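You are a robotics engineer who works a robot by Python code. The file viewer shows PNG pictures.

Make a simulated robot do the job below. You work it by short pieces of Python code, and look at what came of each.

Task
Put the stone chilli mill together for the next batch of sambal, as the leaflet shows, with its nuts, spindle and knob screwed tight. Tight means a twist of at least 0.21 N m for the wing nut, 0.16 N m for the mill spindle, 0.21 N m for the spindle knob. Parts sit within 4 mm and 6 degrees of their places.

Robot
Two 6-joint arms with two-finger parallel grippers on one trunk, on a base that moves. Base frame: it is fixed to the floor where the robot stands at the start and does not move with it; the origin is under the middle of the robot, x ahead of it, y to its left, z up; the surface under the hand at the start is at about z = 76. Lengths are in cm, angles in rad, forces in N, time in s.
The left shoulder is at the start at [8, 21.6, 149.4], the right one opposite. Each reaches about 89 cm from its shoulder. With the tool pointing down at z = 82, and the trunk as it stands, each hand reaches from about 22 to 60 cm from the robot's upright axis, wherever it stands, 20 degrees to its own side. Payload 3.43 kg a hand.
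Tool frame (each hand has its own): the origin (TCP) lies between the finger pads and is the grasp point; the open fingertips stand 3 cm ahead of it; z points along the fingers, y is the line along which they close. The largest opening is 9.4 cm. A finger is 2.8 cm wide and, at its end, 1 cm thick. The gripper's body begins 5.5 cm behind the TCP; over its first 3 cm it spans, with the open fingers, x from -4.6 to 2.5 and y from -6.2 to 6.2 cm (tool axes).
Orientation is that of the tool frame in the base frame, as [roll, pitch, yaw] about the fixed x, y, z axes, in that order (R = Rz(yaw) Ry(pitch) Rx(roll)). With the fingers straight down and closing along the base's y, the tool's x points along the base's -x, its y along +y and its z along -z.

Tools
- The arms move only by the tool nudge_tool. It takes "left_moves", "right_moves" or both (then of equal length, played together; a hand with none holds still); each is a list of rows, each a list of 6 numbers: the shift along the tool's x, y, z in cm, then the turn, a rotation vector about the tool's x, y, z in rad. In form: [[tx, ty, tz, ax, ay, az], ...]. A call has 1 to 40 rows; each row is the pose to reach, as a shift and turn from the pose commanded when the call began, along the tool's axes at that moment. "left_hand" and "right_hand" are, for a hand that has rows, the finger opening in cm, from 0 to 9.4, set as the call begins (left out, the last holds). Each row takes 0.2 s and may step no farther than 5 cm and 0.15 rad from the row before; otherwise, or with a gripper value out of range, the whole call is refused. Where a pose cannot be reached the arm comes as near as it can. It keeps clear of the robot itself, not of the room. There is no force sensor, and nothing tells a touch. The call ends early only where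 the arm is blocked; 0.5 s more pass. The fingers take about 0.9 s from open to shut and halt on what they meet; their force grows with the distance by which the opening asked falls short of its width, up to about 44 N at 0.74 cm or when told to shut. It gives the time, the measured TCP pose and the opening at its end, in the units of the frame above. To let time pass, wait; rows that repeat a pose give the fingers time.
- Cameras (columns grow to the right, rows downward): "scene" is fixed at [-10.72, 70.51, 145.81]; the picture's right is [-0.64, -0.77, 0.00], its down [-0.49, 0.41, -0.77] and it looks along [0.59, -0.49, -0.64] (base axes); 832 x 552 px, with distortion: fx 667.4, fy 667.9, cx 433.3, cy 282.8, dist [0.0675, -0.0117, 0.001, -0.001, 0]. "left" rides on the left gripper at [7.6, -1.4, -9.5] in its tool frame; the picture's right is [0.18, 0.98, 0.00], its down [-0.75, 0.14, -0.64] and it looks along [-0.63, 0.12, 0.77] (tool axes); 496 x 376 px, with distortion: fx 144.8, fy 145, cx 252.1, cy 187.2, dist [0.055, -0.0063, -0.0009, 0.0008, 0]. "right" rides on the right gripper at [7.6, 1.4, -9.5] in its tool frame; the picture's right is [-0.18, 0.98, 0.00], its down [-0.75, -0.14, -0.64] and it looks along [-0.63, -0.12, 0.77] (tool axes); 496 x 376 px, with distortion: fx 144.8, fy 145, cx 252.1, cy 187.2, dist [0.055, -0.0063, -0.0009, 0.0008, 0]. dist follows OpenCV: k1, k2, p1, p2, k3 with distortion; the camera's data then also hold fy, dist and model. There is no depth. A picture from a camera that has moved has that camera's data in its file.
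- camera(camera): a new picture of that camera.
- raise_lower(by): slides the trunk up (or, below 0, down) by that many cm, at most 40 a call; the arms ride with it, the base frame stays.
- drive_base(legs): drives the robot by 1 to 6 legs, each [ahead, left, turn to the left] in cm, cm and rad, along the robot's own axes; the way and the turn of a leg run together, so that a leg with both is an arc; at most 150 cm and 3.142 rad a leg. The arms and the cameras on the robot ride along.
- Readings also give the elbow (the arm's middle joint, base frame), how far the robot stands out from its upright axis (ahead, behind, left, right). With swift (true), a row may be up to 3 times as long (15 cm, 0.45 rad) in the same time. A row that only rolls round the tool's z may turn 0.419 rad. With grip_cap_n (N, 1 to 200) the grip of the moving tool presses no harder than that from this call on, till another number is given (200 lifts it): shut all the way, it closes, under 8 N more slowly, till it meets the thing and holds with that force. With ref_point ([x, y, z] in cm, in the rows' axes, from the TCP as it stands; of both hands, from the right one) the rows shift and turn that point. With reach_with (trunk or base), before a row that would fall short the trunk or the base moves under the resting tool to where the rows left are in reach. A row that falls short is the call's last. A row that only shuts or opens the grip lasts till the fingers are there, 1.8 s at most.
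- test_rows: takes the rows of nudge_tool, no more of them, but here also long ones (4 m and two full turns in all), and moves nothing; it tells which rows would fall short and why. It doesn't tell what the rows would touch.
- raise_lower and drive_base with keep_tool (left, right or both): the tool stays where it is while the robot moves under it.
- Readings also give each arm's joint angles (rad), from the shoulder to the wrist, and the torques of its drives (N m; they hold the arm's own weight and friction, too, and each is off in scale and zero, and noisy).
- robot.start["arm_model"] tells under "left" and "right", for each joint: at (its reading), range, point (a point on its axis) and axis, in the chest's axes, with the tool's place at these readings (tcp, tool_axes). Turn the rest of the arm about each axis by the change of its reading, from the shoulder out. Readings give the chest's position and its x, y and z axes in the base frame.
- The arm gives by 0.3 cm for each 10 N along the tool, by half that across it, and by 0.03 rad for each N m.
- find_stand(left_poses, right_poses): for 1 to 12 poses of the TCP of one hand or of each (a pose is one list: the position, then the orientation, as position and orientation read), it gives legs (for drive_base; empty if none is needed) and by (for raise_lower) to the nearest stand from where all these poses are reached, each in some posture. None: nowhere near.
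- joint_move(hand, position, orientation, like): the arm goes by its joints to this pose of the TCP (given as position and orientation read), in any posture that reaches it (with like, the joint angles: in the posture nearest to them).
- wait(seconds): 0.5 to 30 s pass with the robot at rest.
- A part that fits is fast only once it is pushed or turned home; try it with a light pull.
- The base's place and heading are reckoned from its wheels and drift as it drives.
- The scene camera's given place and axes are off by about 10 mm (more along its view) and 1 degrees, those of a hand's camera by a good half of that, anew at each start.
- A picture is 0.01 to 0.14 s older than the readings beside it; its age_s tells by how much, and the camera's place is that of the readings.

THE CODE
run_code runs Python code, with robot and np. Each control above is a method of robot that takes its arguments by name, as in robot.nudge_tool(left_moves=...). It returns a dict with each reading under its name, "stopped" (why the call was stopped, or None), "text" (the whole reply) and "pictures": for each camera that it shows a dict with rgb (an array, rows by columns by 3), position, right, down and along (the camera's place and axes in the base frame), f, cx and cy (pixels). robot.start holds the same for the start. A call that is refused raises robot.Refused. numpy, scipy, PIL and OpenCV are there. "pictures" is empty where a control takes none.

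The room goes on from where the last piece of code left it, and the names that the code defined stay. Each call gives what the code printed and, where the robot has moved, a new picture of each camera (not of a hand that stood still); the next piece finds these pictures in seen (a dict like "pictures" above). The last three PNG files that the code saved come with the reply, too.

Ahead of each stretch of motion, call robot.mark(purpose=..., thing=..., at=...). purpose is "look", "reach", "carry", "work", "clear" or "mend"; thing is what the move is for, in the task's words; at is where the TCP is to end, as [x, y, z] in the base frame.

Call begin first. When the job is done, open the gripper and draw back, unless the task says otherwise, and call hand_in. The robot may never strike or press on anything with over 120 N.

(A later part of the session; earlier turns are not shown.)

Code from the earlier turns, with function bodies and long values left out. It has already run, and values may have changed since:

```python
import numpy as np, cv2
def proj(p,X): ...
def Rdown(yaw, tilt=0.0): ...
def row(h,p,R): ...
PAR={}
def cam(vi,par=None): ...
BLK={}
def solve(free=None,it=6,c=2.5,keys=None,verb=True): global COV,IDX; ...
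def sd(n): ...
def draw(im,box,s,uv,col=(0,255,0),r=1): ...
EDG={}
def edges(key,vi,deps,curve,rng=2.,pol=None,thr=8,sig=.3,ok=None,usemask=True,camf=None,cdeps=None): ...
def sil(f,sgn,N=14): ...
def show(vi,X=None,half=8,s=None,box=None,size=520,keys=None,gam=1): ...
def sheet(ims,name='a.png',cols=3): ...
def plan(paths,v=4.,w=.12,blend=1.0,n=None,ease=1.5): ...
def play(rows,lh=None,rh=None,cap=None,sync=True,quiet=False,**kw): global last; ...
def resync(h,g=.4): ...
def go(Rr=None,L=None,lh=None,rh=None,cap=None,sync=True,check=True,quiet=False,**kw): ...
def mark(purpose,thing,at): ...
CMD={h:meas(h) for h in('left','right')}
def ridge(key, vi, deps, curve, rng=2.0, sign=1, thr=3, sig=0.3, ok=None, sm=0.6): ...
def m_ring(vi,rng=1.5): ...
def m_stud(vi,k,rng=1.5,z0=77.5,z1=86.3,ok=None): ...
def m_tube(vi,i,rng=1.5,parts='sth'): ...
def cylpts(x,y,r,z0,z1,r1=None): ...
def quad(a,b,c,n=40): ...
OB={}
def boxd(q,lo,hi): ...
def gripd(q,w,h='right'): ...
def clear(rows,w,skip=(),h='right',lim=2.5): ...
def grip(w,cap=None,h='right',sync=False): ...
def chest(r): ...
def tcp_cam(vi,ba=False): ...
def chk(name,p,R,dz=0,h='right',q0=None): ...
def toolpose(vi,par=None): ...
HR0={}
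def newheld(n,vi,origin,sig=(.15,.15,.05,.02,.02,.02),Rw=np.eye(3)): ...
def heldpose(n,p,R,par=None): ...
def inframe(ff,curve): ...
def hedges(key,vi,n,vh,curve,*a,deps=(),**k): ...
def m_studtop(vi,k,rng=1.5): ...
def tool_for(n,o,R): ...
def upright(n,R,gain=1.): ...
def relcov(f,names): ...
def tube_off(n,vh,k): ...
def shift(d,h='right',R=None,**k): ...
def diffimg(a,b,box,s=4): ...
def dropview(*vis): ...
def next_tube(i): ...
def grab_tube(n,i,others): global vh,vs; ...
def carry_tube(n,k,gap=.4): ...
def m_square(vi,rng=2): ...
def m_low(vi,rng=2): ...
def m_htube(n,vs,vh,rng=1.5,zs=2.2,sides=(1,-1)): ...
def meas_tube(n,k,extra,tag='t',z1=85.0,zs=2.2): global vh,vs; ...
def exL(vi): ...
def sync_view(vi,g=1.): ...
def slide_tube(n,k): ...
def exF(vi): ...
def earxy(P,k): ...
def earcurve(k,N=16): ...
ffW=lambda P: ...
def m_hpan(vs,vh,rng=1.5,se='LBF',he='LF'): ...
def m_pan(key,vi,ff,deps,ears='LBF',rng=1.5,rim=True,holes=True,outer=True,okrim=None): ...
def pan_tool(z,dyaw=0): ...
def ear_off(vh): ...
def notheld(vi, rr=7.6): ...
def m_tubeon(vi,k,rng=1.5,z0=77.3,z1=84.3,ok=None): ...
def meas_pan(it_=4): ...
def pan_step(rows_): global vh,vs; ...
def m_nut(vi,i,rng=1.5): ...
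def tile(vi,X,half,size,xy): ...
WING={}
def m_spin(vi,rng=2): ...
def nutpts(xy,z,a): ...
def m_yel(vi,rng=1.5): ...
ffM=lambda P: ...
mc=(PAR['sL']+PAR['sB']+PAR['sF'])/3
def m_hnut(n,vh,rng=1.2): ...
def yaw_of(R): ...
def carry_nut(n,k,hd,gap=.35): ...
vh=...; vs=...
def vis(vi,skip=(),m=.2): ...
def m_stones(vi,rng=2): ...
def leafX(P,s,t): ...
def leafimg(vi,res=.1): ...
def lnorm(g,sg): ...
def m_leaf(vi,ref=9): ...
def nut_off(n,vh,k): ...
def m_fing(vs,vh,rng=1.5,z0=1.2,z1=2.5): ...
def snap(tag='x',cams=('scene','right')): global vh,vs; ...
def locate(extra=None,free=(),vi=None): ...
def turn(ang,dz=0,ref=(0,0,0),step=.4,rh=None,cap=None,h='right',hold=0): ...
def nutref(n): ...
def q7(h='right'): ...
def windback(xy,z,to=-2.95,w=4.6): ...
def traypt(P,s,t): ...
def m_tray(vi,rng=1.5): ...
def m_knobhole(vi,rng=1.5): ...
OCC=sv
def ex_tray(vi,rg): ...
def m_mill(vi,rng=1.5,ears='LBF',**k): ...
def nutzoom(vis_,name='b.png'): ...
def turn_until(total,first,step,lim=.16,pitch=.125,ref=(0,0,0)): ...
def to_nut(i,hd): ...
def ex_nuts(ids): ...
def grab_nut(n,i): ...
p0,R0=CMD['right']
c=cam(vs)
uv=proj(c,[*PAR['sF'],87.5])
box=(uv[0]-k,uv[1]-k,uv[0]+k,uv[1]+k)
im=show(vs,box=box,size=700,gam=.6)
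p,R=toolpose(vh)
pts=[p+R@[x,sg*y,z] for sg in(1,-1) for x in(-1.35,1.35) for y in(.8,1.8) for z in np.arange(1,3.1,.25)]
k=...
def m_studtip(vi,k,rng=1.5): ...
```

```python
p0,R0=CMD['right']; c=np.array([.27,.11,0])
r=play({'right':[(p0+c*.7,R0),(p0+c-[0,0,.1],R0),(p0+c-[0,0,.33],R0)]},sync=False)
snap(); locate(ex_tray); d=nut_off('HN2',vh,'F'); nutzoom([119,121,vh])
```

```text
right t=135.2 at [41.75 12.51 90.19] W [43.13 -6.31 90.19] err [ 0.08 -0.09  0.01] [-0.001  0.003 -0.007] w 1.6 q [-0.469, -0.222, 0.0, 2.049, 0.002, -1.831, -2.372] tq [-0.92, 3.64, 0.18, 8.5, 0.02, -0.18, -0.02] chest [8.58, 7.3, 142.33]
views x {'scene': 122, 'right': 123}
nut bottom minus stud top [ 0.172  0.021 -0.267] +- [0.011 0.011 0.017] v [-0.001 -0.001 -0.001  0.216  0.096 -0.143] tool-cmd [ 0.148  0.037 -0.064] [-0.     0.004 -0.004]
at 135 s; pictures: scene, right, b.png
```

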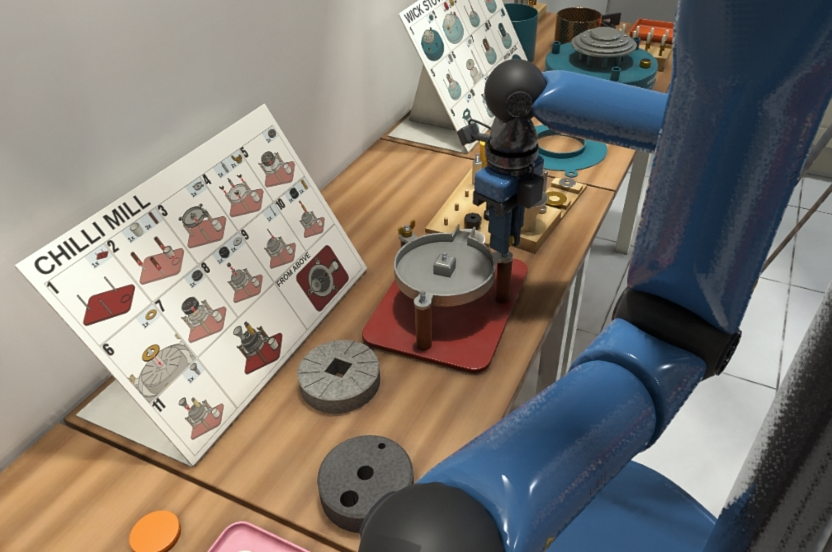

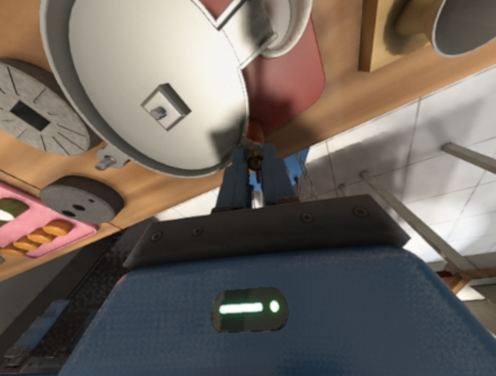

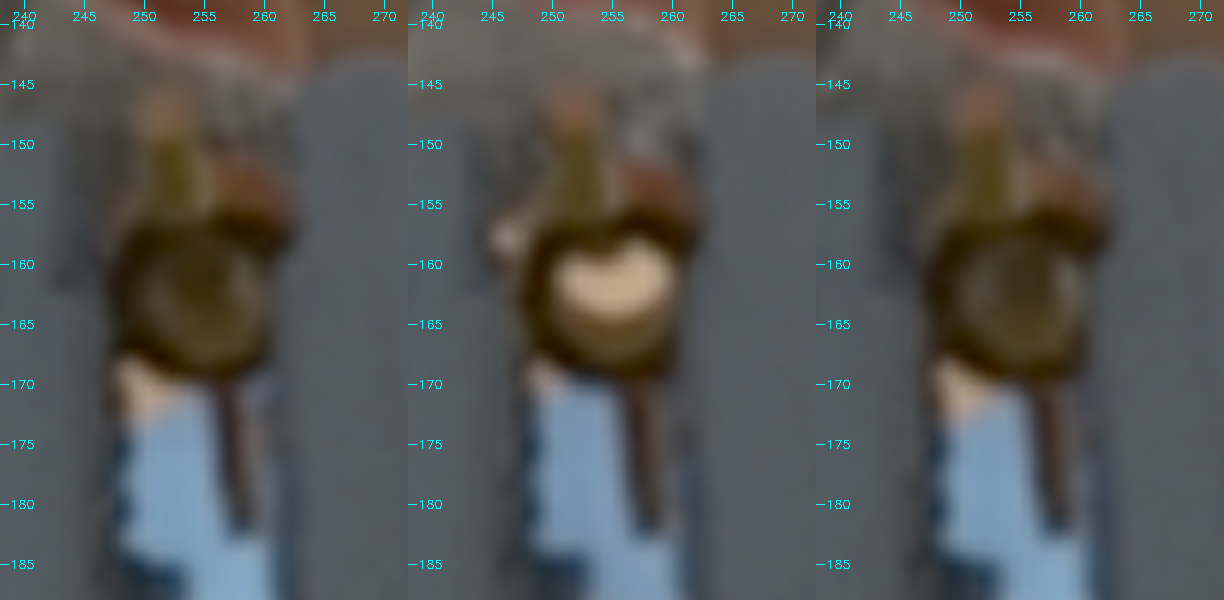

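```python
p0,R0=CMD['right']
mark('work','wing nut',p0-[.2,0,1.5])
r=play({'right':[(p0+np.array(x),R0) for x in[(-.12,0,0),(-.15,0,-.15),(-.17,0,-.35),(-.19,0,-.55)]]},sync=False)
snap(); locate(ex_tray); d=nut_off('HN2',vh,'F'); nutzoom([123,vh])
```

```text
right t=136.3 at [41.53 12.65 89.66] W [42.99 -6.09 89.66] err [0.05 0.05 0.03] [-0.001  0.003 -0.007] w 1.6 q [-0.476, -0.225, 0.0, 2.037, 0.002, -1.817, -2.365] tq [-1.34, 4.69, 0.19, 8.06, -0.05, 0.6, 0.04] chest [8.52, 7.26, 142.34]
views x {'scene': 124, 'right': 125}
nut bottom minus stud top [-0.046  0.051 -0.683] +- [0.01  0.011 0.017] v [ 0.     0.    -0.002  0.089  0.012  0.105] tool-cmd [0.123 0.072 0.069] [-0.002  0.004 -0.003]
at 136 s; pictures: scene, right, b.png
```

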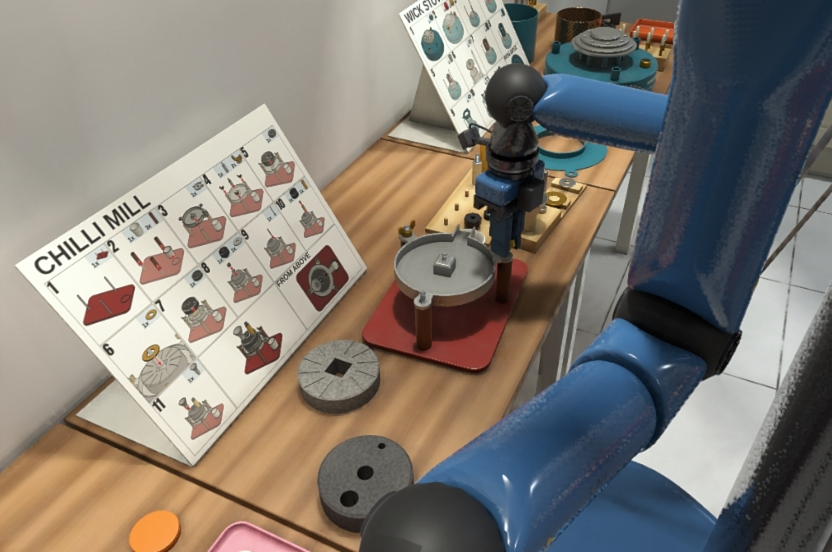

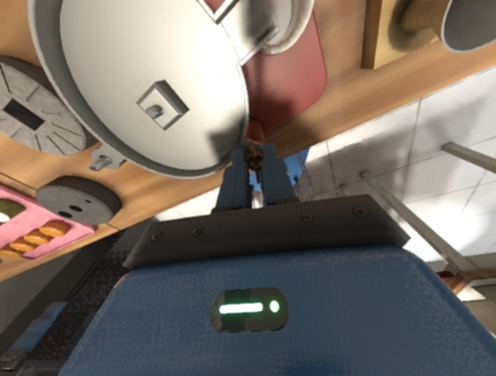

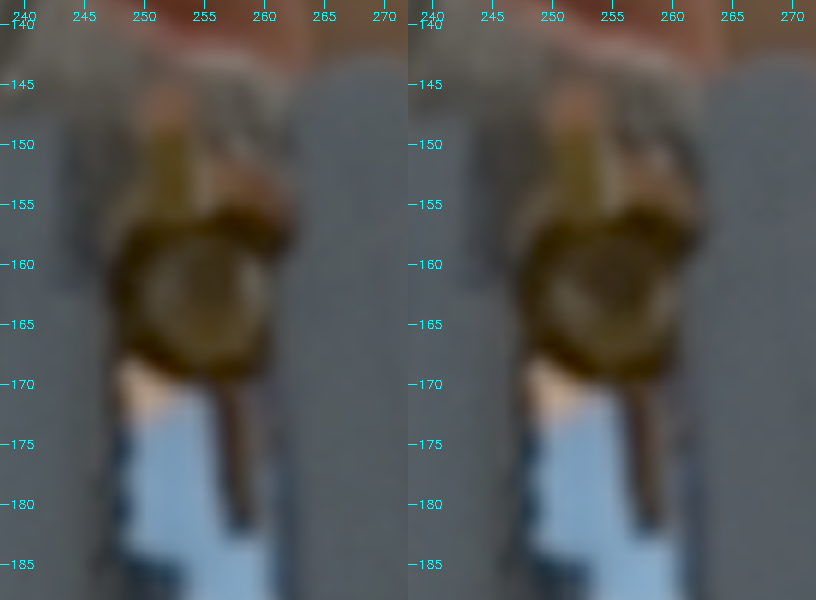

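```python
sync_view(vh,[.7,.7,.7])
mark('mend','wing nut',[*PAR['sF'],89.1])
grip(2.6)
r=go([(np.r_[PAR['sF'],89.12],CMD['right'][1])],n=2,sync=False)
snap(); locate(ex_tray); print(toolpose(vh)[0]-[*PAR['sF'],0]); nutzoom([125,vh,85,91])
```

```text
sync [0.12 0.07 0.07] [-0.002  0.004 -0.004]
right t=136.8 at [41.54 12.76 89.71] W [43.04 -5.99 89.71] err [-0.03  0.11  0.03] [-0.002  0.001 -0.003] w 2.6 q [-0.476, -0.222, 0.0, 2.035, 0.002, -1.817, -2.365] tq [-0.69, 3.78, 0.25, 7.94, 0.04, -0.12, -0.03] chest [8.6, 7.32, 142.33]
right t=137.5 at [41.6  12.52 89.16] W [42.99 -6.23 89.16] err [ 0.03 -0.1   0.04] [ 0.001  0.003 -0.004] w 2.6 q [-0.471, -0.227, 0.0, 2.021, 0.002, -1.799, -2.37] tq [-0.66, 4.0, 0.19, 8.3, 0.0, -0.21, -0.05] chest [8.59, 7.31, 142.33]
views x {'scene': 126, 'right': 127}
[ 0.156 -0.012 89.076]
at 138 s; pictures: scene, right, b.png
```

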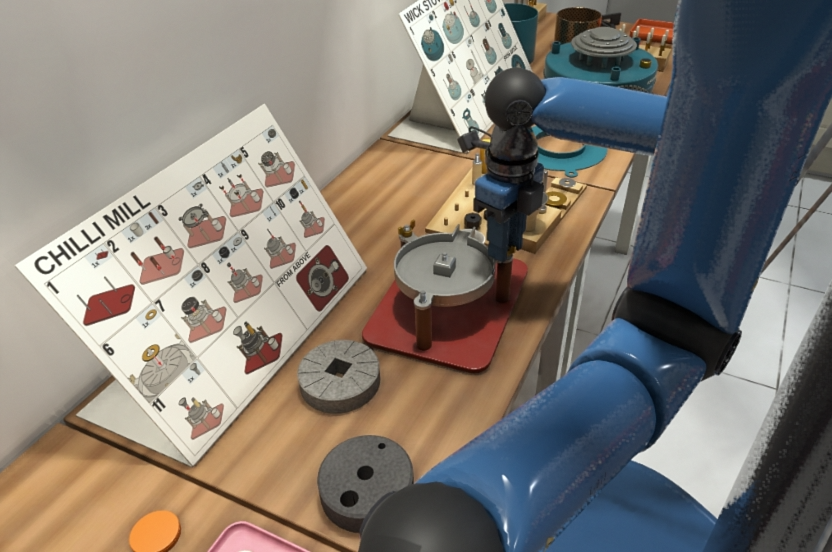

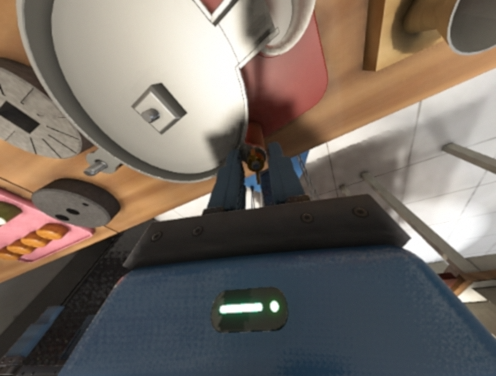

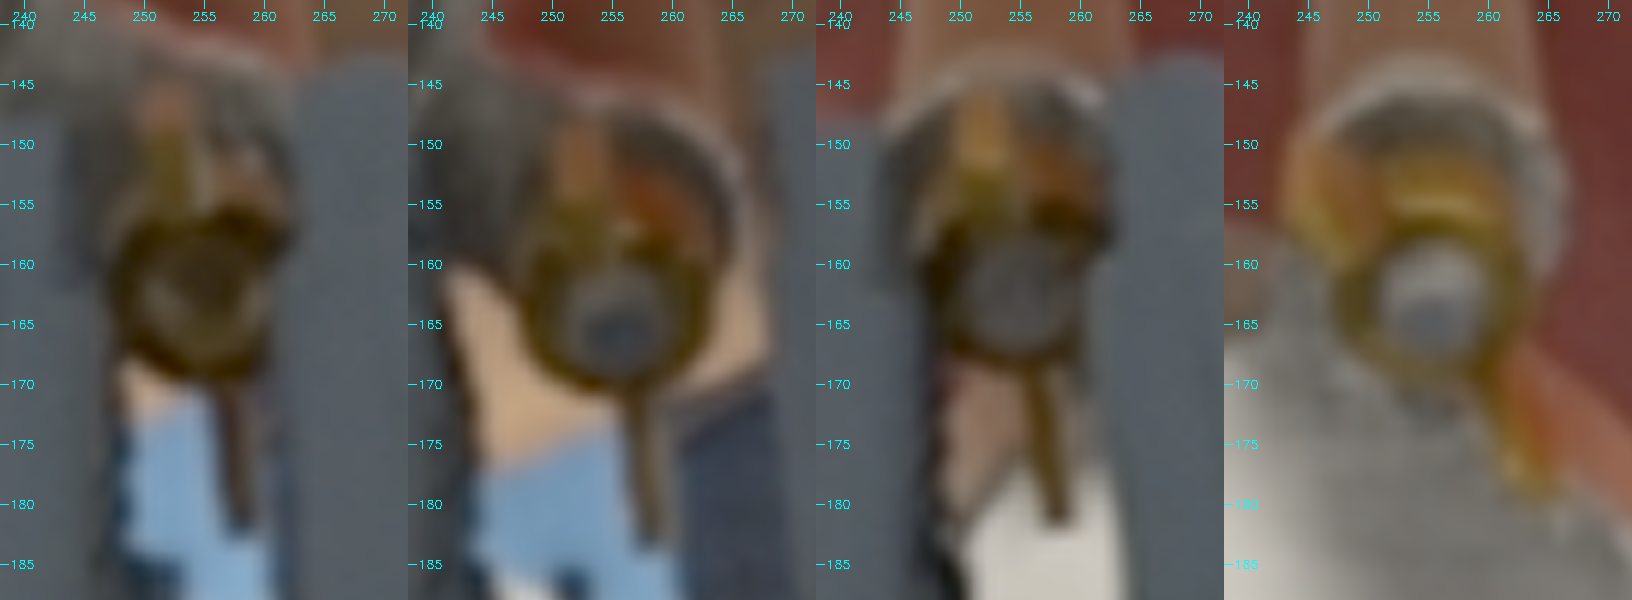

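```python
mark('work','wing nut',[*PAR['sF'],88.8])
p0,R0=CMD['right']
r=play({'right':[(p0+[-.1,0,0],R0)]*5},rh=0,cap=20,sync=False)
r=shift([0,0,-.2],n=1)
r=turn(2.95-q7(),.04)
snap(); locate(ex_tray); print(toolpose(vh)[0]-[*PAR['sF'],0]); v1=vh
XY=CMD['right'][0][:2].copy()
def stroke(xy,z,cap=14,pitch=.14):
    windback(xy,z); grip(0,cap=cap); return turn(2.95-q7(),pitch*.94)
r=stroke(XY,89.0)
snap(); locate(ex_tray); print(toolpose(vh)[0]-[*PAR['sF'],0]); nutzoom([127,v1,vh])
```

```text
right t=138.8 at [41.65 12.52 89.19] W [43.04 -6.26 89.19] err [ 0.18 -0.1   0.07] [-0.005  0.001 -0.005] w 1.61 q [-0.478, -0.225, 0.0, 2.021, -0.003, -1.803, -2.363] tq [-2.66, 3.71, 0.21, 8.11, 0.77, 0.12, 0.06] chest [8.62, 7.27, 142.33]
right t=139.2 at [41.64 12.52 89.19] W [43.03 -6.25 89.19] err [ 0.17 -0.1   0.27] [-0.005 -0.001 -0.005] w 1.61 q [-0.478, -0.225, 0.0, 2.021, -0.003, -1.801, -2.363] tq [-2.0, 3.26, 0.18, 5.14, 0.9, 0.25, -0.04] chest [8.6, 7.2, 142.28]
right t=142.6 at [41.39 12.51 88.96] W [42.8  -6.15 88.96] err [-0.08 -0.11  0.08] [-0.004  0.001 -0.001] w 1.48 q [-0.48, -0.229, 0.0, 2.016, -0.002, -1.794, 2.95] tq [-1.44, 4.3, 0.16, 7.96, 1.0, 0.42, 0.02] chest [8.61, 7.19, 142.26]
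views x {'scene': 128, 'right': 129}
[-0.    0.06 88.91]
right t=143.3 at [41.49 12.69 88.91] W [42.97 -6.03 88.91] err [0.02 0.07 0.03] [ 0.001 -0.005 -0.004] w 4.6 q [-0.482, -0.232, 0.0, 2.018, -0.002, -1.784, 2.955] tq [-0.58, 3.24, 0.26, 8.68, 0.02, -0.11, -0.08] chest [8.54, 7.23, 142.41]
right t=146.9 at [41.43 12.61 89.02] W [42.88 -6.08 89.02] err [-0.04 -0.01  0.02] [-0.002 -0.004  0.003] w 4.6 q [-0.482, -0.23, 0.0, 2.019, -0.003, -1.792, -2.958] tq [-0.63, 3.9, 0.16, 8.04, 0.11, -0.16, 0.06] chest [8.56, 7.18, 142.41]
right t=150.1 at [41.49 12.48 89.08] W [42.88 -6.22 89.08] err [ 0.02 -0.14  0.08] [-0.004 -0.002 -0.004] w 1.54 q [-0.48, -0.23, 0.0, 2.019, -0.003, -1.794, -2.953] tq [-0.82, 4.51, 0.16, 8.79, -0.07, -0.31, -0.01] chest [8.71, 7.34, 142.36]
right t=154.1 at [41.38 12.51 88.89] W [42.79 -6.15 88.89] err [-0.09 -0.11  0.02] [ 0.002 -0.002 -0.006] w 1.54 q [-0.476, -0.234, 0.0, 2.019, 0.002, -1.784, 2.948] tq [-0.39, 6.02, 0.2, 10.89, -0.14, 0.62, -0.06] chest [8.72, 7.34, 142.36]
views x {'scene': 130, 'right': 131}
[-0.006 -0.011 88.798]
at 154 s; pictures: scene, right, b.png
```

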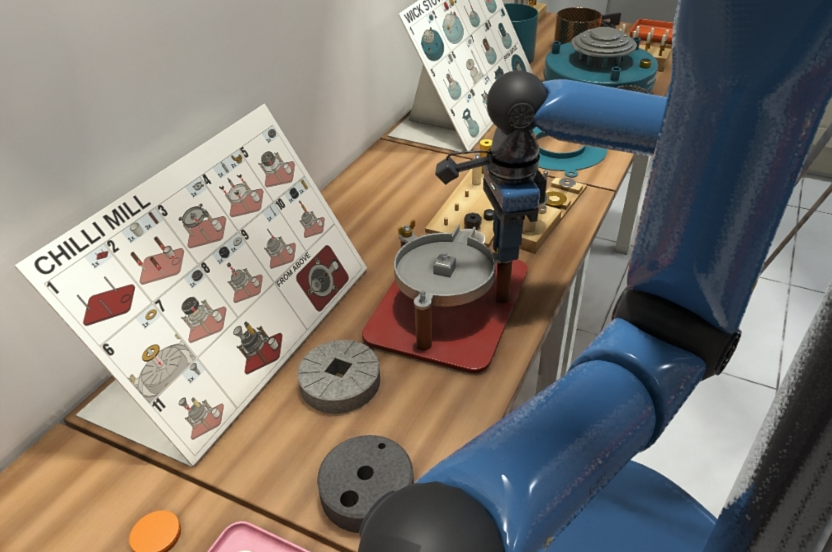

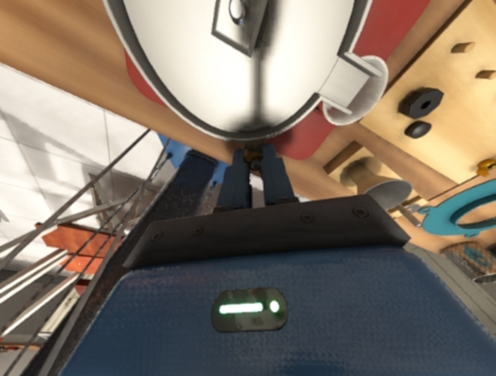

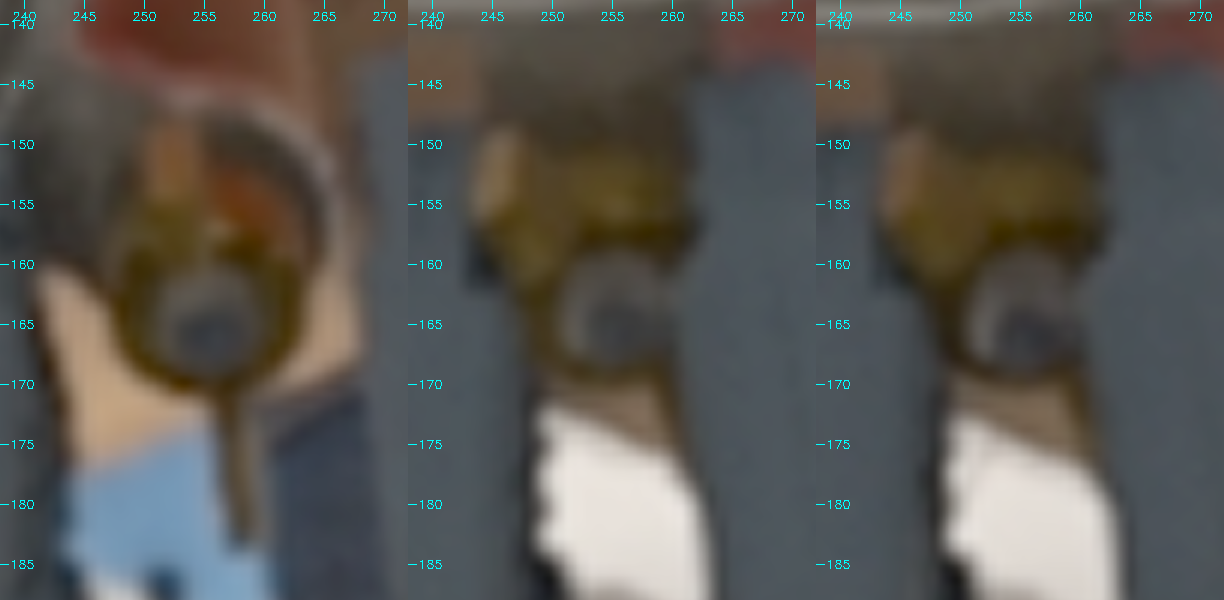

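```python
import inspect
print(XY, CMD['right'], q7())
```

```text
[41.472 12.615] (array([41.472, 12.615, 88.868]), array([[ 0.445,  0.896, -0.002],
       [ 0.896, -0.445, -0.001],
       [-0.002, -0.002, -1.   ]])) 2.948
at 154 s; pictures: none, as the robot has not moved
```

```python
mark('work','wing nut',[*XY,88.7])
r=stroke(XY,88.85)
snap(); 
print(r['right_joint torques'])
```

```text
right t=155.6 at [41.56 12.58 88.96] W [42.98 -6.16 88.96] err [ 0.09 -0.04  0.09] [ 0.    -0.001 -0.006] w 4.64 q [-0.476, -0.234, 0.0, 2.021, 0.002, -1.787, 2.948] tq [-0.87, 3.51, 0.24, 8.12, 0.04, -0.14, -0.01] chest [8.7, 7.34, 142.36]
right t=159.3 at [41.53 12.52 89.  ] W [42.93 -6.2  89.  ] err [ 0.06 -0.1   0.15] [-0.    -0.003  0.001] w 4.64 q [-0.478, -0.23, 0.0, 2.018, -0.002, -1.789, -2.953] tq [-1.16, 3.36, 0.17, 7.93, 0.12, -0.1, 0.03] chest [8.7, 7.34, 142.36]
right t=162.4 at [41.54 12.57 88.83] W [42.96 -6.16 88.83] err [ 0.07 -0.05 -0.02] [-0.001 -0.003  0.003] w 1.54 q [-0.478, -0.23, 0.0, 2.016, -0.002, -1.789, -2.955] tq [-0.75, 4.52, 0.2, 8.83, -0.1, -0.3, 0.02] chest [8.71, 7.34, 142.36]
right t=166.4 at [41.56 12.56 88.69] W [42.97 -6.18 88.69] err [ 0.09 -0.06 -0.03] [-0.003 -0.001 -0.003] w 1.54 q [-0.478, -0.23, 0.0, 2.012, -0.002, -1.785, 2.957] tq [-1.16, 3.59, 0.29, 7.69, 0.06, -0.25, -0.13] chest [8.7, 7.34, 142.36]
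views x {'scene': 132, 'right': 133}
[-1.16, 3.59, 0.29, 7.69, 0.06, -0.25, -0.13]
at 166 s; pictures: scene
```

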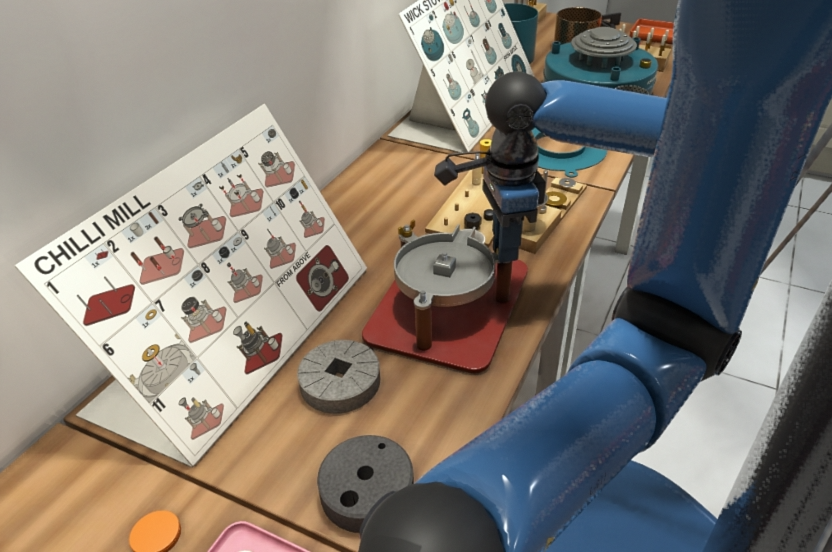

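```python
windback(XY,88.72); grip(0,cap=14)
turn_until(5.9,2.0,1.0,lim=.17,pitch=.13)
```

```text
right t=167.2 at [41.57 12.56 88.76] W [42.98 -6.19 88.76] err [ 0.1  -0.06  0.04] [-0.003 -0.001 -0.003] w 4.64 q [-0.48, -0.23, 0.0, 2.011, -0.002, -1.784, 2.957] tq [-0.81, 3.38, 0.14, 8.36, 0.02, -0.24, -0.02] chest [8.72, 7.35, 142.36]
right t=170.9 at [41.57 12.52 88.8 ] W [42.97 -6.22 88.8 ] err [ 0.1  -0.1   0.08] [-0.005 -0.002  0.002] w 4.64 q [-0.482, -0.23, 0.0, 2.011, -0.003, -1.785, -2.957] tq [-0.04, 3.71, 0.25, 8.04, -0.01, -0.12, -0.08] chest [8.69, 7.2, 142.3]
right t=173.6 at [41.46 12.62 88.66] W [42.91 -6.08 88.66] err [-0.01  0.   -0.06] [-0.003  0.003 -0.001] w 1.55 q [-0.478, -0.23, 0.0, 2.011, 0.002, -1.785, -2.953] tq [0.16, 3.26, 0.15, 8.36, -0.76, -0.24, 0.01] chest [8.65, 7.35, 142.46]
right t=175.2 at [41.46 12.65 88.63] W [42.92 -6.06 88.63] err [-0.01  0.03 -0.05] [ 0.002 -0.003  0.003] w 1.56 q [-0.48, -0.236, 0.0, 2.014, 0.002, -1.777, -0.956] tq [0.59, 3.58, 0.18, 9.05, -0.9, -0.3, 0.35] chest [8.68, 7.35, 142.46]
turned 2.0
at 175 s; pictures: scene, right
```

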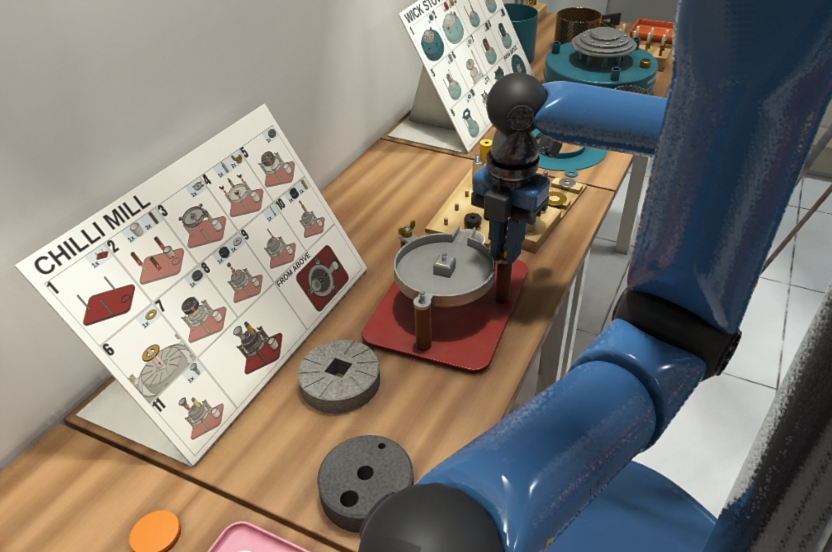

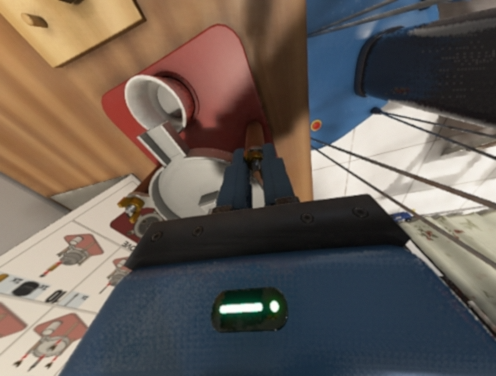

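```python
r=robot.camera(camera='right'); print([k for k in r.keys()]); print(r['text'][:1500])
snap(); nutzoom([vh-2,vh])
```

```text
['stopped', 'text', 'taken', 'pictures']
taken
views x {'scene': 134, 'right': 135}
at 175 s; pictures: b.png
```

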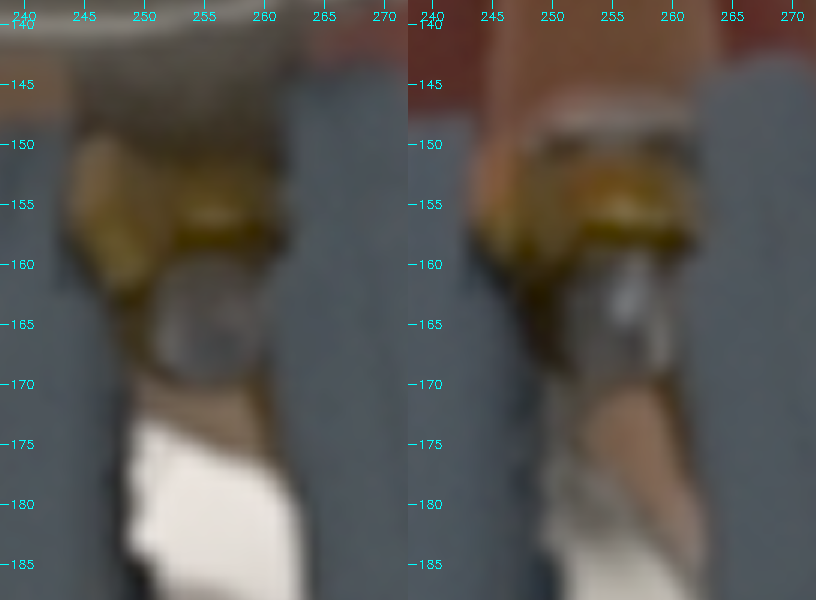

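```python
r=turn(.1)
print(WING)
```

```text
right t=175.7 at [41.46 12.65 88.63] W [42.92 -6.06 88.63] err [-0.01  0.03 -0.05] [ 0.002 -0.001  0.002] w 1.56 q [-0.478, -0.232, 0.0, 2.011, 0.002, -1.777, -0.855] tq [0.37, 4.35, 0.21, 7.92, -0.89, -0.02, 0.38] chest [8.52, 7.32, 142.34]
{'1': np.float64(1.3507276536995436), '2': np.float64(1.30731649402954), '3': np.float64(0.2950861456402077)}
at 176 s; pictures: scene, right
```

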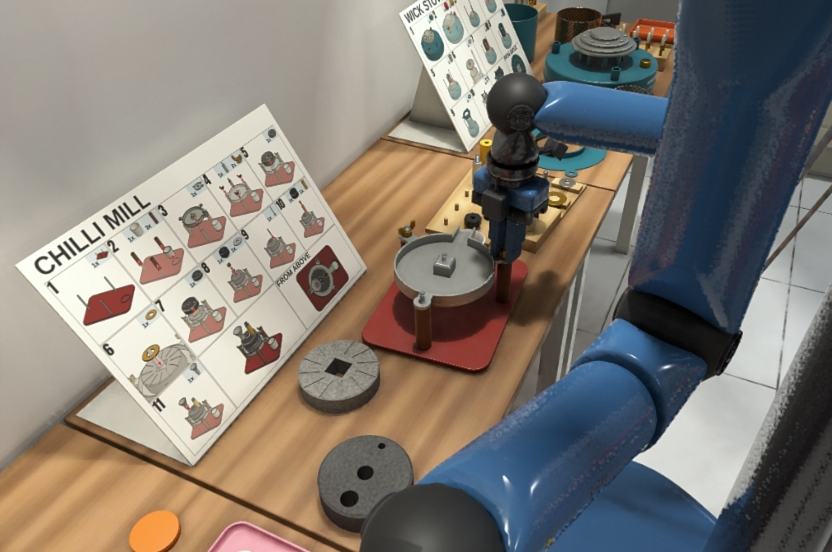

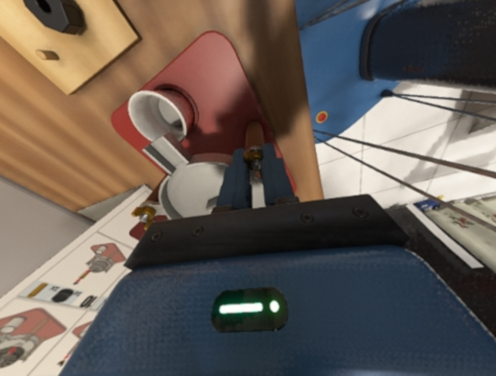

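```python
print({k:(np.shape(v), np.round(np.mean(v,0),1), np.round(np.max(v,0)[2],1)) for k,v in OB.items()})
print(OCC)
```

```text
{'studL': ((150, 3), array([41.7, 28.2, 82. ]), np.float64(87.0)), 'studB': ((150, 3), array([55.1, 20.3, 82. ]), np.float64(87.0)), 'studF': ((150, 3), array([41.7, 12.5, 82. ]), np.float64(87.0)), 'tube1': ((304, 3), array([55.2, 20.3, 80.8]), np.float64(84.7)), 'tube2': ((304, 3), array([41.7, 28.2, 80.8]), np.float64(84.7)), 'tube3': ((304, 3), array([41.7, 12.6, 80.8]), np.float64(84.7)), 'yel': ((270, 3), array([ 71.4, -12.2,  79.7]), np.float64(82.8)), 'funnel': ((752, 3), array([50.6, -2.4, 81.2]), np.float64(84.5)), 'pin': ((132, 3), array([52.7, -8. , 81.6]), np.float64(86.2)), 'spindle': ((173, 3), array([69.2, -7.5, 79.5]), np.float64(83.0)), 'leaf': ((1600, 3), array([60.1, 45.8, 89.3]), np.float64(102.4)), 'leaf2': ((1600, 3), array([ 93.5, -26.7,  89. ]), np.float64(102.0)), 'knob': ((105, 3), array([59. ,  2.8, 77.6]), np.float64(78.6)), 'nut1': ((36, 3), array([55. , 20.3, 86. ]), np.float64(87.3)), 'nut3': ((36, 3), array([ 67. , -14.6,  77.4]), np.float64(78.7)), 'cup': ((473, 3), array([51.8, 10.5, 79.3]), np.float64(81.7)), 'pan': ((788, 3), array([46.2, 20.4, 84.4]), np.float64(86.6)), 'cap': ((45, 3), array([59. , -1.3, 77.4]), np.float64(78.1))}
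{'pan': (np.float64(46.12666057560323), np.float64(20.360665876982075), 7.35, 83.15, 85.3), 'cup': (np.float64(51.76157026412753), np.float64(10.50039453529012), 2.75, 77, 81.7), 'low': (np.float64(44.556062841426275), np.float64(40.6937884545031), 5.5, 75.6, 78.65), 'upp': (np.float64(28.55), np.float64(47.65), 5.5, 75.6, 79.1), 'funnel': (np.float64(50.62321669794013), np.float64(-2.369656142009259), 3, 80, 84.5), 'pin': (np.float64(52.736239267982235), np.float64(-7.994771793841495), 0.45, 77, 86.2), 'yel': (np.float64(71.22905169170816), np.float64(-12.008645834259879), 1.26, 76.7, 83), 'spin': (np.float64(69.06556177200335), np.float64(-7.550700096175755), 0.9, 76.7, 82.5), 'tubeL': (np.float64(41.66632747991815), np.float64(28.157763877669428), 1.06, 77, 84.7), 'earL': (np.float64(41.66632747991815), np.float64(28.157763877669428), 1.2, 84.7, 85.3), 'studL': (np.float64(41.66632747991815), np.float64(28.157763877669428), 0.4, 85.3, 87), 'tubeB': (np.float64(55.09410373970083), np.float64(20.300283844428954), 1.06, 77, 84.7), 'earB': (np.float64(55.09410373970083), np.float64(20.300283844428954), 1.2, 84.7, 85.3), 'studB': (np.float64(55.09410373970083), np.float64(20.300283844428954), 0.4, 85.3, 87), 'tubeF': (np.float64(41.6195505071907), np.float64(12.623949908847843), 1.06, 77, 84.7), 'earF': (np.float64(41.6195505071907), np.float64(12.623949908847843), 1.2, 84.7, 85.3), 'studF': (np.float64(41.6195505071907), np.float64(12.623949908847843), 0.4, 85.3, 87), 'spout': (np.float64(50.742219850142874), np.float64(12.28684320223803), 2.0, 83.1, 85.3), 'nutB': (np.float64(55.0328661838042), np.float64(20.305507390773656), 1.5, 85.3, 87.3)}
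at 176 s; pictures: none, as the robot has not moved
```

```python
OB['nut2']=nutpts(PAR['sF'],85.3,yaw_of(CMD['right'][1])); OCC['nutF']=(*PAR['sF'],1.5,85.3,87.3)
r,g=to_nut('3',WING['3'])
snap(); locate(ex_nuts('3'))
p,R=toolpose(vh); print('nut in tool',(np.r_[PAR['N3'],PAR['tube'][2]]-p)@R,PAR['v%d'%vh], p-CMD['right'][0])
sheet([show(vh,np.r_[PAR['N3'],77.5],half=5),show(vh,box=(0,0,496,376),size=700)],'a.png',2)
```

```text
right t=176.4 at [41.66 12.63 88.64] W [43.09 -6.16 88.64] err [ 0.19  0.01 -0.04] [ 0.005 -0.003 -0.002] w 3.45 q [-0.476, -0.23, 0.0, 2.009, 0.002, -1.778, -0.855] tq [-0.91, 3.78, 0.28, 7.99, 0.02, -0.14, -0.07] chest [8.68, 7.34, 142.39]
clearance {('studF', 'tip'): (1.09, 0), ('nut2', 'tip'): (0.86, 0), ('nut3', 'tip'): (0.89, 15)}
right t=180.4 at [ 66.64 -14.91  79.94] W [ 54.1  -41.68  79.94] err [-0.18 -0.23 -0.14] [-0.005 -0.003  0.003] w 3.45 q [0.576, 0.204, 0.0, 1.258, -0.005, -1.461, -0.438] tq [-0.75, 9.58, 0.22, 7.32, 0.03, -0.2, -0.06] chest [8.75, 7.38, 142.3]
views x {'scene': 136, 'right': 137}
nut in tool [-0.157  0.152  3.227] [ 0.001 -0.     0.     0.013  0.035  0.008] [-0.111 -0.17  -0.145]
at 180 s; pictures: scene, right, a.png
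```

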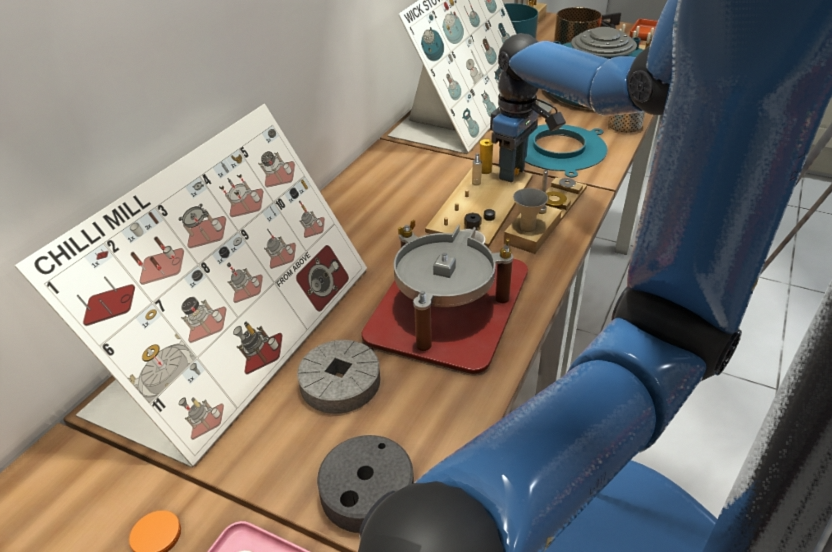

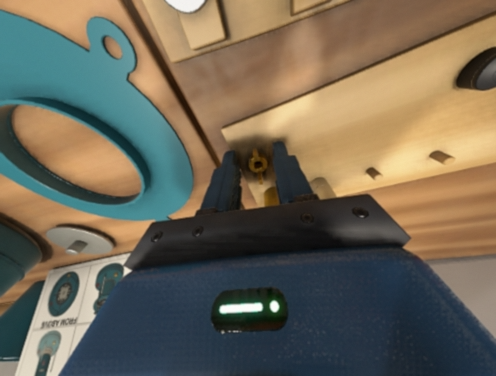

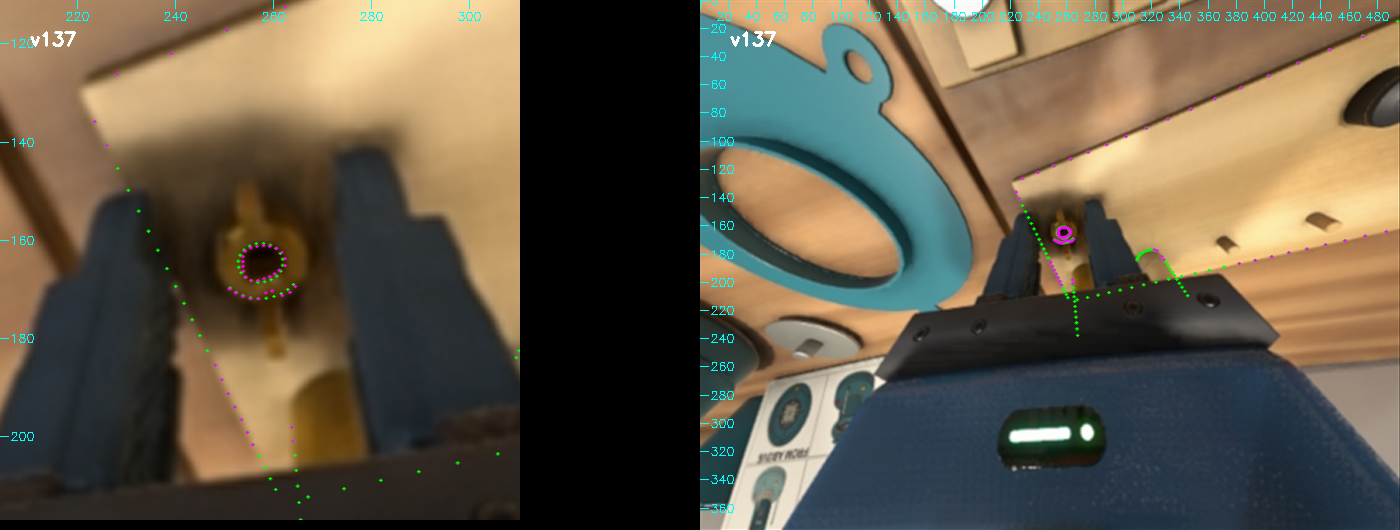

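```python
p,R=toolpose(vh); q=(np.r_[PAR['N3'],PAR['tube'][2]]-p)@R; sync_view(vh,.8)
CM=CMD['right']; tgt=(CM[0]+.6*R@[q[0],q[1],0]+[0,0,.03],CM[1])
play({'right':[tgt]},rh=0,cap=20,sync=False)
snap(); locate(lambda vi,rg:ex_tray(vi,rg))
p,R=toolpose(vh); q=(np.r_[PAR['N3'],PAR['tube'][2]]-p)@R; print(q)
newheld('HN3',vh,p+R@[q[0],0,q[2]],(.08,.05,.05,.02,.02,.02))
for it in range(2): m_hnut('HN3',vh); solve(['HN3'],verb=False)
print('nut in tool',HR0['HN3']@PAR['HN3'][:3],PAR['HN3'][3:]); OB.pop('nut3',None)
sheet([show(vh,box=(232,135,282,190),size=600,gam=.6)],'a.png',1)
for hd in (148,204,230,250):
    print(hd,end=' '); chk('L',np.r_[PAR['sL'],90.5],Rdown(np.radians(hd),0))
```

```text
sync [-0.11 -0.17 -0.14] [-0.007 -0.002  0.002]
right t=181.6 at [ 66.81 -14.73  80.06] W [ 54.33 -41.59  80.06] err [ 0.02 -0.03  0.07] [-0.002 -0.002  0.001] w 1.84 q [0.571, 0.206, 0.0, 1.258, -0.005, -1.463, -0.431] tq [-1.22, 9.17, 0.13, 7.67, -0.01, -0.16, 0.04] chest [8.77, 7.37, 142.3]
views x {'scene': 138, 'right': 139}
[-0.007 -0.029  3.262]
nut in tool [-0.046  0.031  3.254] [-0.005  0.002  0.   ]
148 L 0 [-0.71  0.14  0.    1.67  0.   -1.81 -1.43] err 0.00 margin 0.19 j6 elbow [ 26. -13. 107.]
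204 L 0 [-0.71  0.14  0.    1.67  0.   -1.81  3.87] err 0.00 margin -0.87 j7 elbow [ 26. -13. 107.]
230 L 0 [-0.71  0.14  0.    1.67  0.   -1.81  3.42] err 0.00 margin -0.42 j7 elbow [ 26. -13. 107.]
250 L 0 [-0.71  0.14  0.    1.67  0.   -1.81  3.07] err 0.00 margin -0.07 j7 elbow [ 26. -13. 107.]
at 182 s; pictures: scene, right, a.png
```

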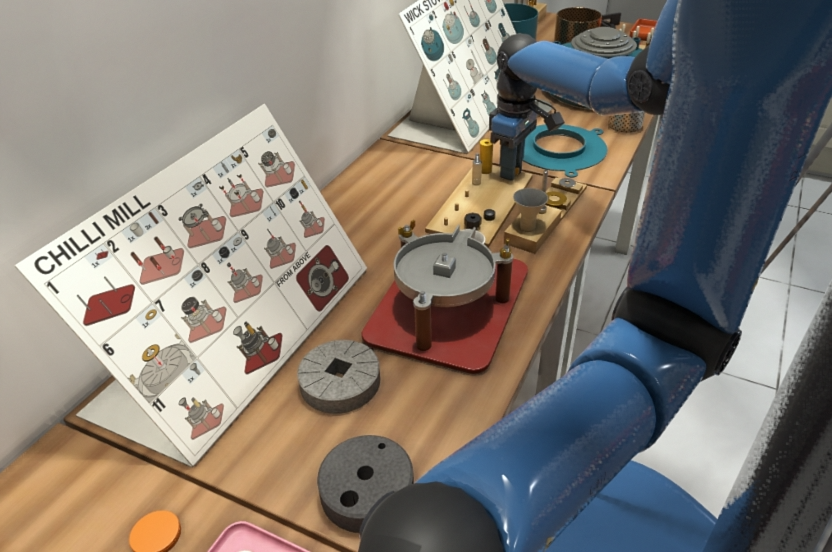

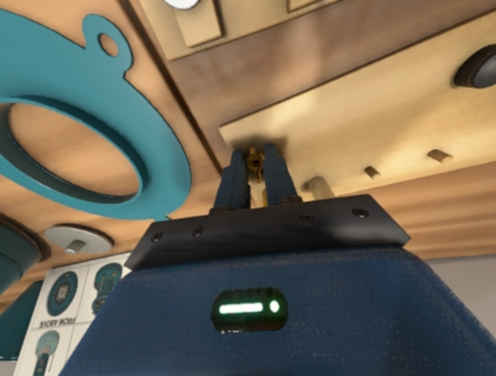

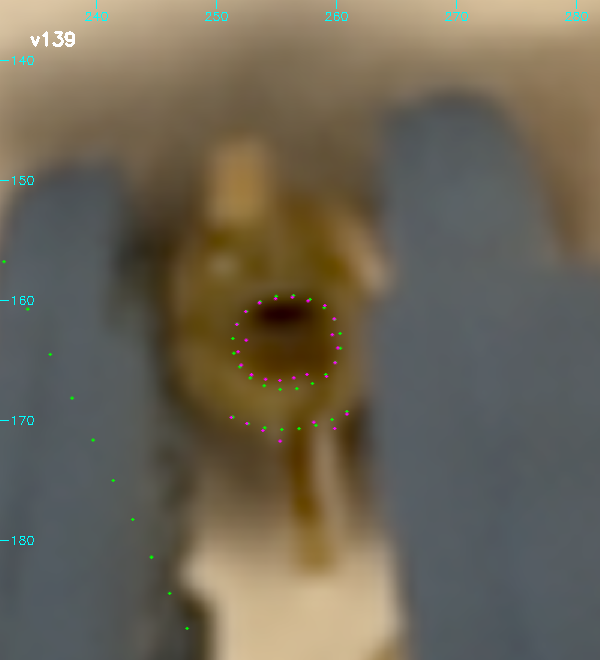

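```python
snap(); locate(lambda vi,rg:ex_tray(vi,rg))
for it in range(2): m_hnut('HN3',vh); solve(['HN3'],verb=False)
print('nut in tool',HR0['HN3']@PAR['HN3'][:3],PAR['HN3'][3:])
im0=show(vh,box=(232,135,282,190),size=500,gam=.6)
sync_view(vh,.6)
def carry_nut(n,k,hd,gap=.35,cap=None):
    p0,R0=CMD['right']; y0=yaw_of(R0); y0=hd-((hd-y0)%(2*np.pi)); R1=Rdown(hd,0)
    pB=tool_for(n,[*PAR['s'+k],PAR['stud'][1]+.09+gap],R1); zt=max(pB[2]+1.5,92.5)
    f=lambda t:Rdown(y0+(hd-y0)*t,0)
    path=[(p0+[0,0,2.5],f(0)),(p0+(pB-p0)*[.1,.1,0]+[0,0,zt-p0[2]],f(.2)),(np.r_[(.45*p0+.55*pB)[:2],zt],f(.62)),(np.r_[(.02*p0+.98*pB)[:2],zt],R1),(pB,R1)]
    vv=[2,4,4.5,4.5,.9]
    clear(plan({'right':path},v=vv,w=.14)['right'],1.6,lim=2)
    return path,vv,pB
path,vv,pB=carry_nut('HN3','L',np.radians(204))
sheet([im0],'a.png',1)
```

```text
views x {'scene': 140, 'right': 141}
nut in tool [-0.051  0.032  3.256] [-0.004  0.001  0.   ]
sync [ 0.    0.07 -0.02] [-0.003 -0.002  0.002]
clearance {('studL', 'tip'): (0.71, 28)}
at 182 s; pictures: a.png
```

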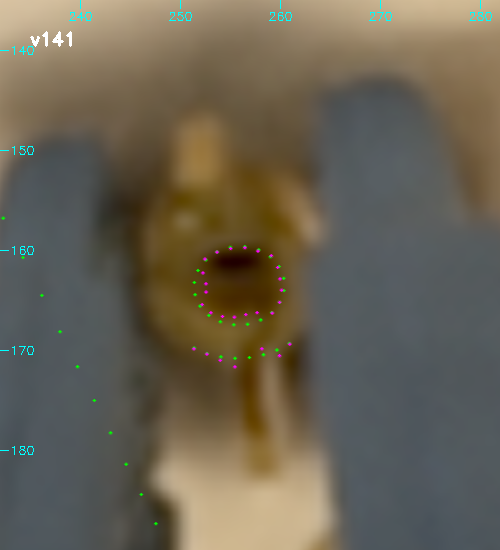

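```python
mark('carry','wing nut',pB)
r=go(path,v=vv,w=.14,sync=False,rh=0,cap=30)
snap(); locate()
for it in range(2): m_hnut('HN3',vh); solve(['HN3','v%d'%vh],verb=False)
d=nut_off('HN3',vh,'L'); print(HR0['HN3']@PAR['HN3'][:3],PAR['HN3'][3:])
sheet([show(vh,box=(222,115,292,190),size=600,gam=.6),show(vh,box=(0,0,496,376),size=800)],'a.png',2)
```

```text
NOT MOVED: right hand would fall short: row 25, 26, 27, 28, 29 (row 25: joint 6 at its end (1 is at the shoulder); short by 0.5 cm and 0.908 rad; another posture of the arm reaches the last pose; with reach_with the robot looks for a place from which the rows are in reach)
views x {'scene': 142, 'right': 143}
Traceback (most recent call last):
  File "code104", line 3, in <module>
    snap(); locate()
            ~~~~~~^^
  File "code69", line 9, in locate
    solve(['v%d'%vi]+list(free),verb=False,it=3)
    ~~~~~^^^^^^^^^^^^^^^^^^^^^^^^^^^^^^^^^^^^^^^
  File "code11", line 63, in solve
    if np.abs(dx).max()<1e-3: break
       ~~~~~~~~~~~~~~^^
ValueError: zero-size array to reduction operation maximum which has no identity
at 182 s; pictures: scene
```

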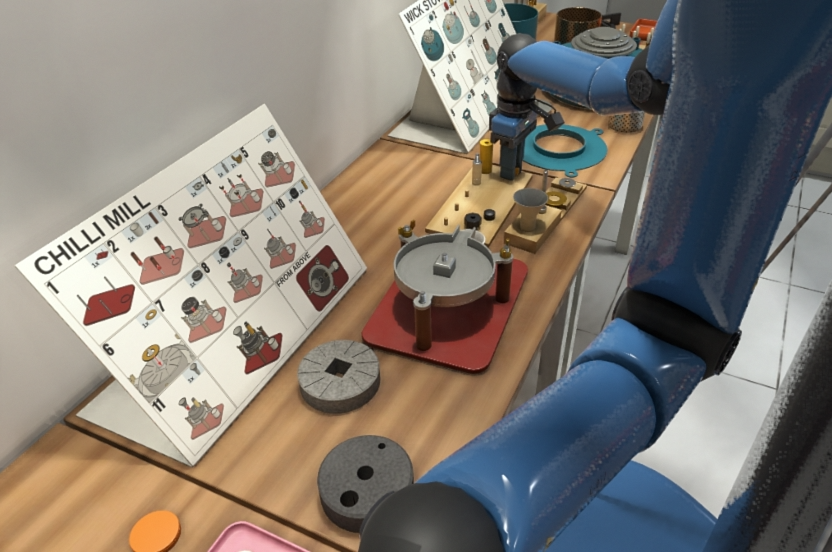

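```python
def tst(path,h='right',**kw):
    rows=plan({h:path},**kw)[h]
    return robot.test_rows(**{h+'_moves':[row(h,*x) for x in rows[:40]]})['text'],rows
for hd in (120,148,170,190,204):
    path,vv,pB=carry_nut('HN3','L',np.radians(hd)); t,rows=tst(path,v=vv,w=.14); print(hd,len(rows),t)
for i,(p,R) in enumerate(rows): print(i+1,p.round(1),round(np.degrees(yaw_of(R))))
```

```text
clearance {('studL', 'tip'): (0.74, 18)}
120 19 every row is in reach
clearance {('studL', 'tip'): (0.72, 21)}
148 22 every row is in reach
clearance {('studL', 'tip'): (0.73, 24)}
170 25 every row is in reach
clearance {('studL', 'tip'): (0.73, 26)}
190 27 every row is in reach
clearance {('studL', 'tip'): (0.71, 28)}
204 29 right hand would fall short: row 25, 26, 27, 28, 29 (row 25: joint 6 at its end (1 is at the shoulder); short by 0.5 cm and 0.908 rad; another posture of the arm reaches the last pose; with reach_with the robot looks for a place from which the rows are in reach)
1 [ 66.8 -14.7  80.6] 17
2 [ 66.6 -14.4  82.5] 19
3 [ 66.3 -13.8  84.5] 25
4 [ 65.8 -12.9  86.6] 33
5 [ 65.2 -12.   88.7] 40
6 [ 64.7 -11.1  90.8] 48
7 [63.9 -9.8 92.1] 56
8 [62.9 -8.  92.5] 64
9 [61.8 -6.1 92.5] 72
10 [60.6 -4.2 92.5] 80
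11 [59.5 -2.2 92.5] 88
12 [58.4 -0.3 92.5] 95
13 [57.2  1.6 92.5] 103
14 [56.1  3.5 92.5] 111
15 [55.   5.5 92.5] 119
16 [53.9  7.4 92.5] 127
17 [52.7  9.4 92.5] 135
18 [51.5 11.4 92.5] 143
19 [50.3 13.4 92.5] 150
20 [49.1 15.5 92.5] 158
21 [47.9 17.5 92.5] 166
22 [46.7 19.6 92.5] 174
23 [45.5 21.6 92.5] -178
24 [44.3 23.6 92.5] -170
25 [43.2 25.6 92.5] -163
26 [42.3 27.1 92.2] -158
27 [41.9 27.8 91.6] -156
28 [41.7 28.1 90.9] -156
29 [41.7 28.2 90.6] -156
at 182 s; pictures: scene
```

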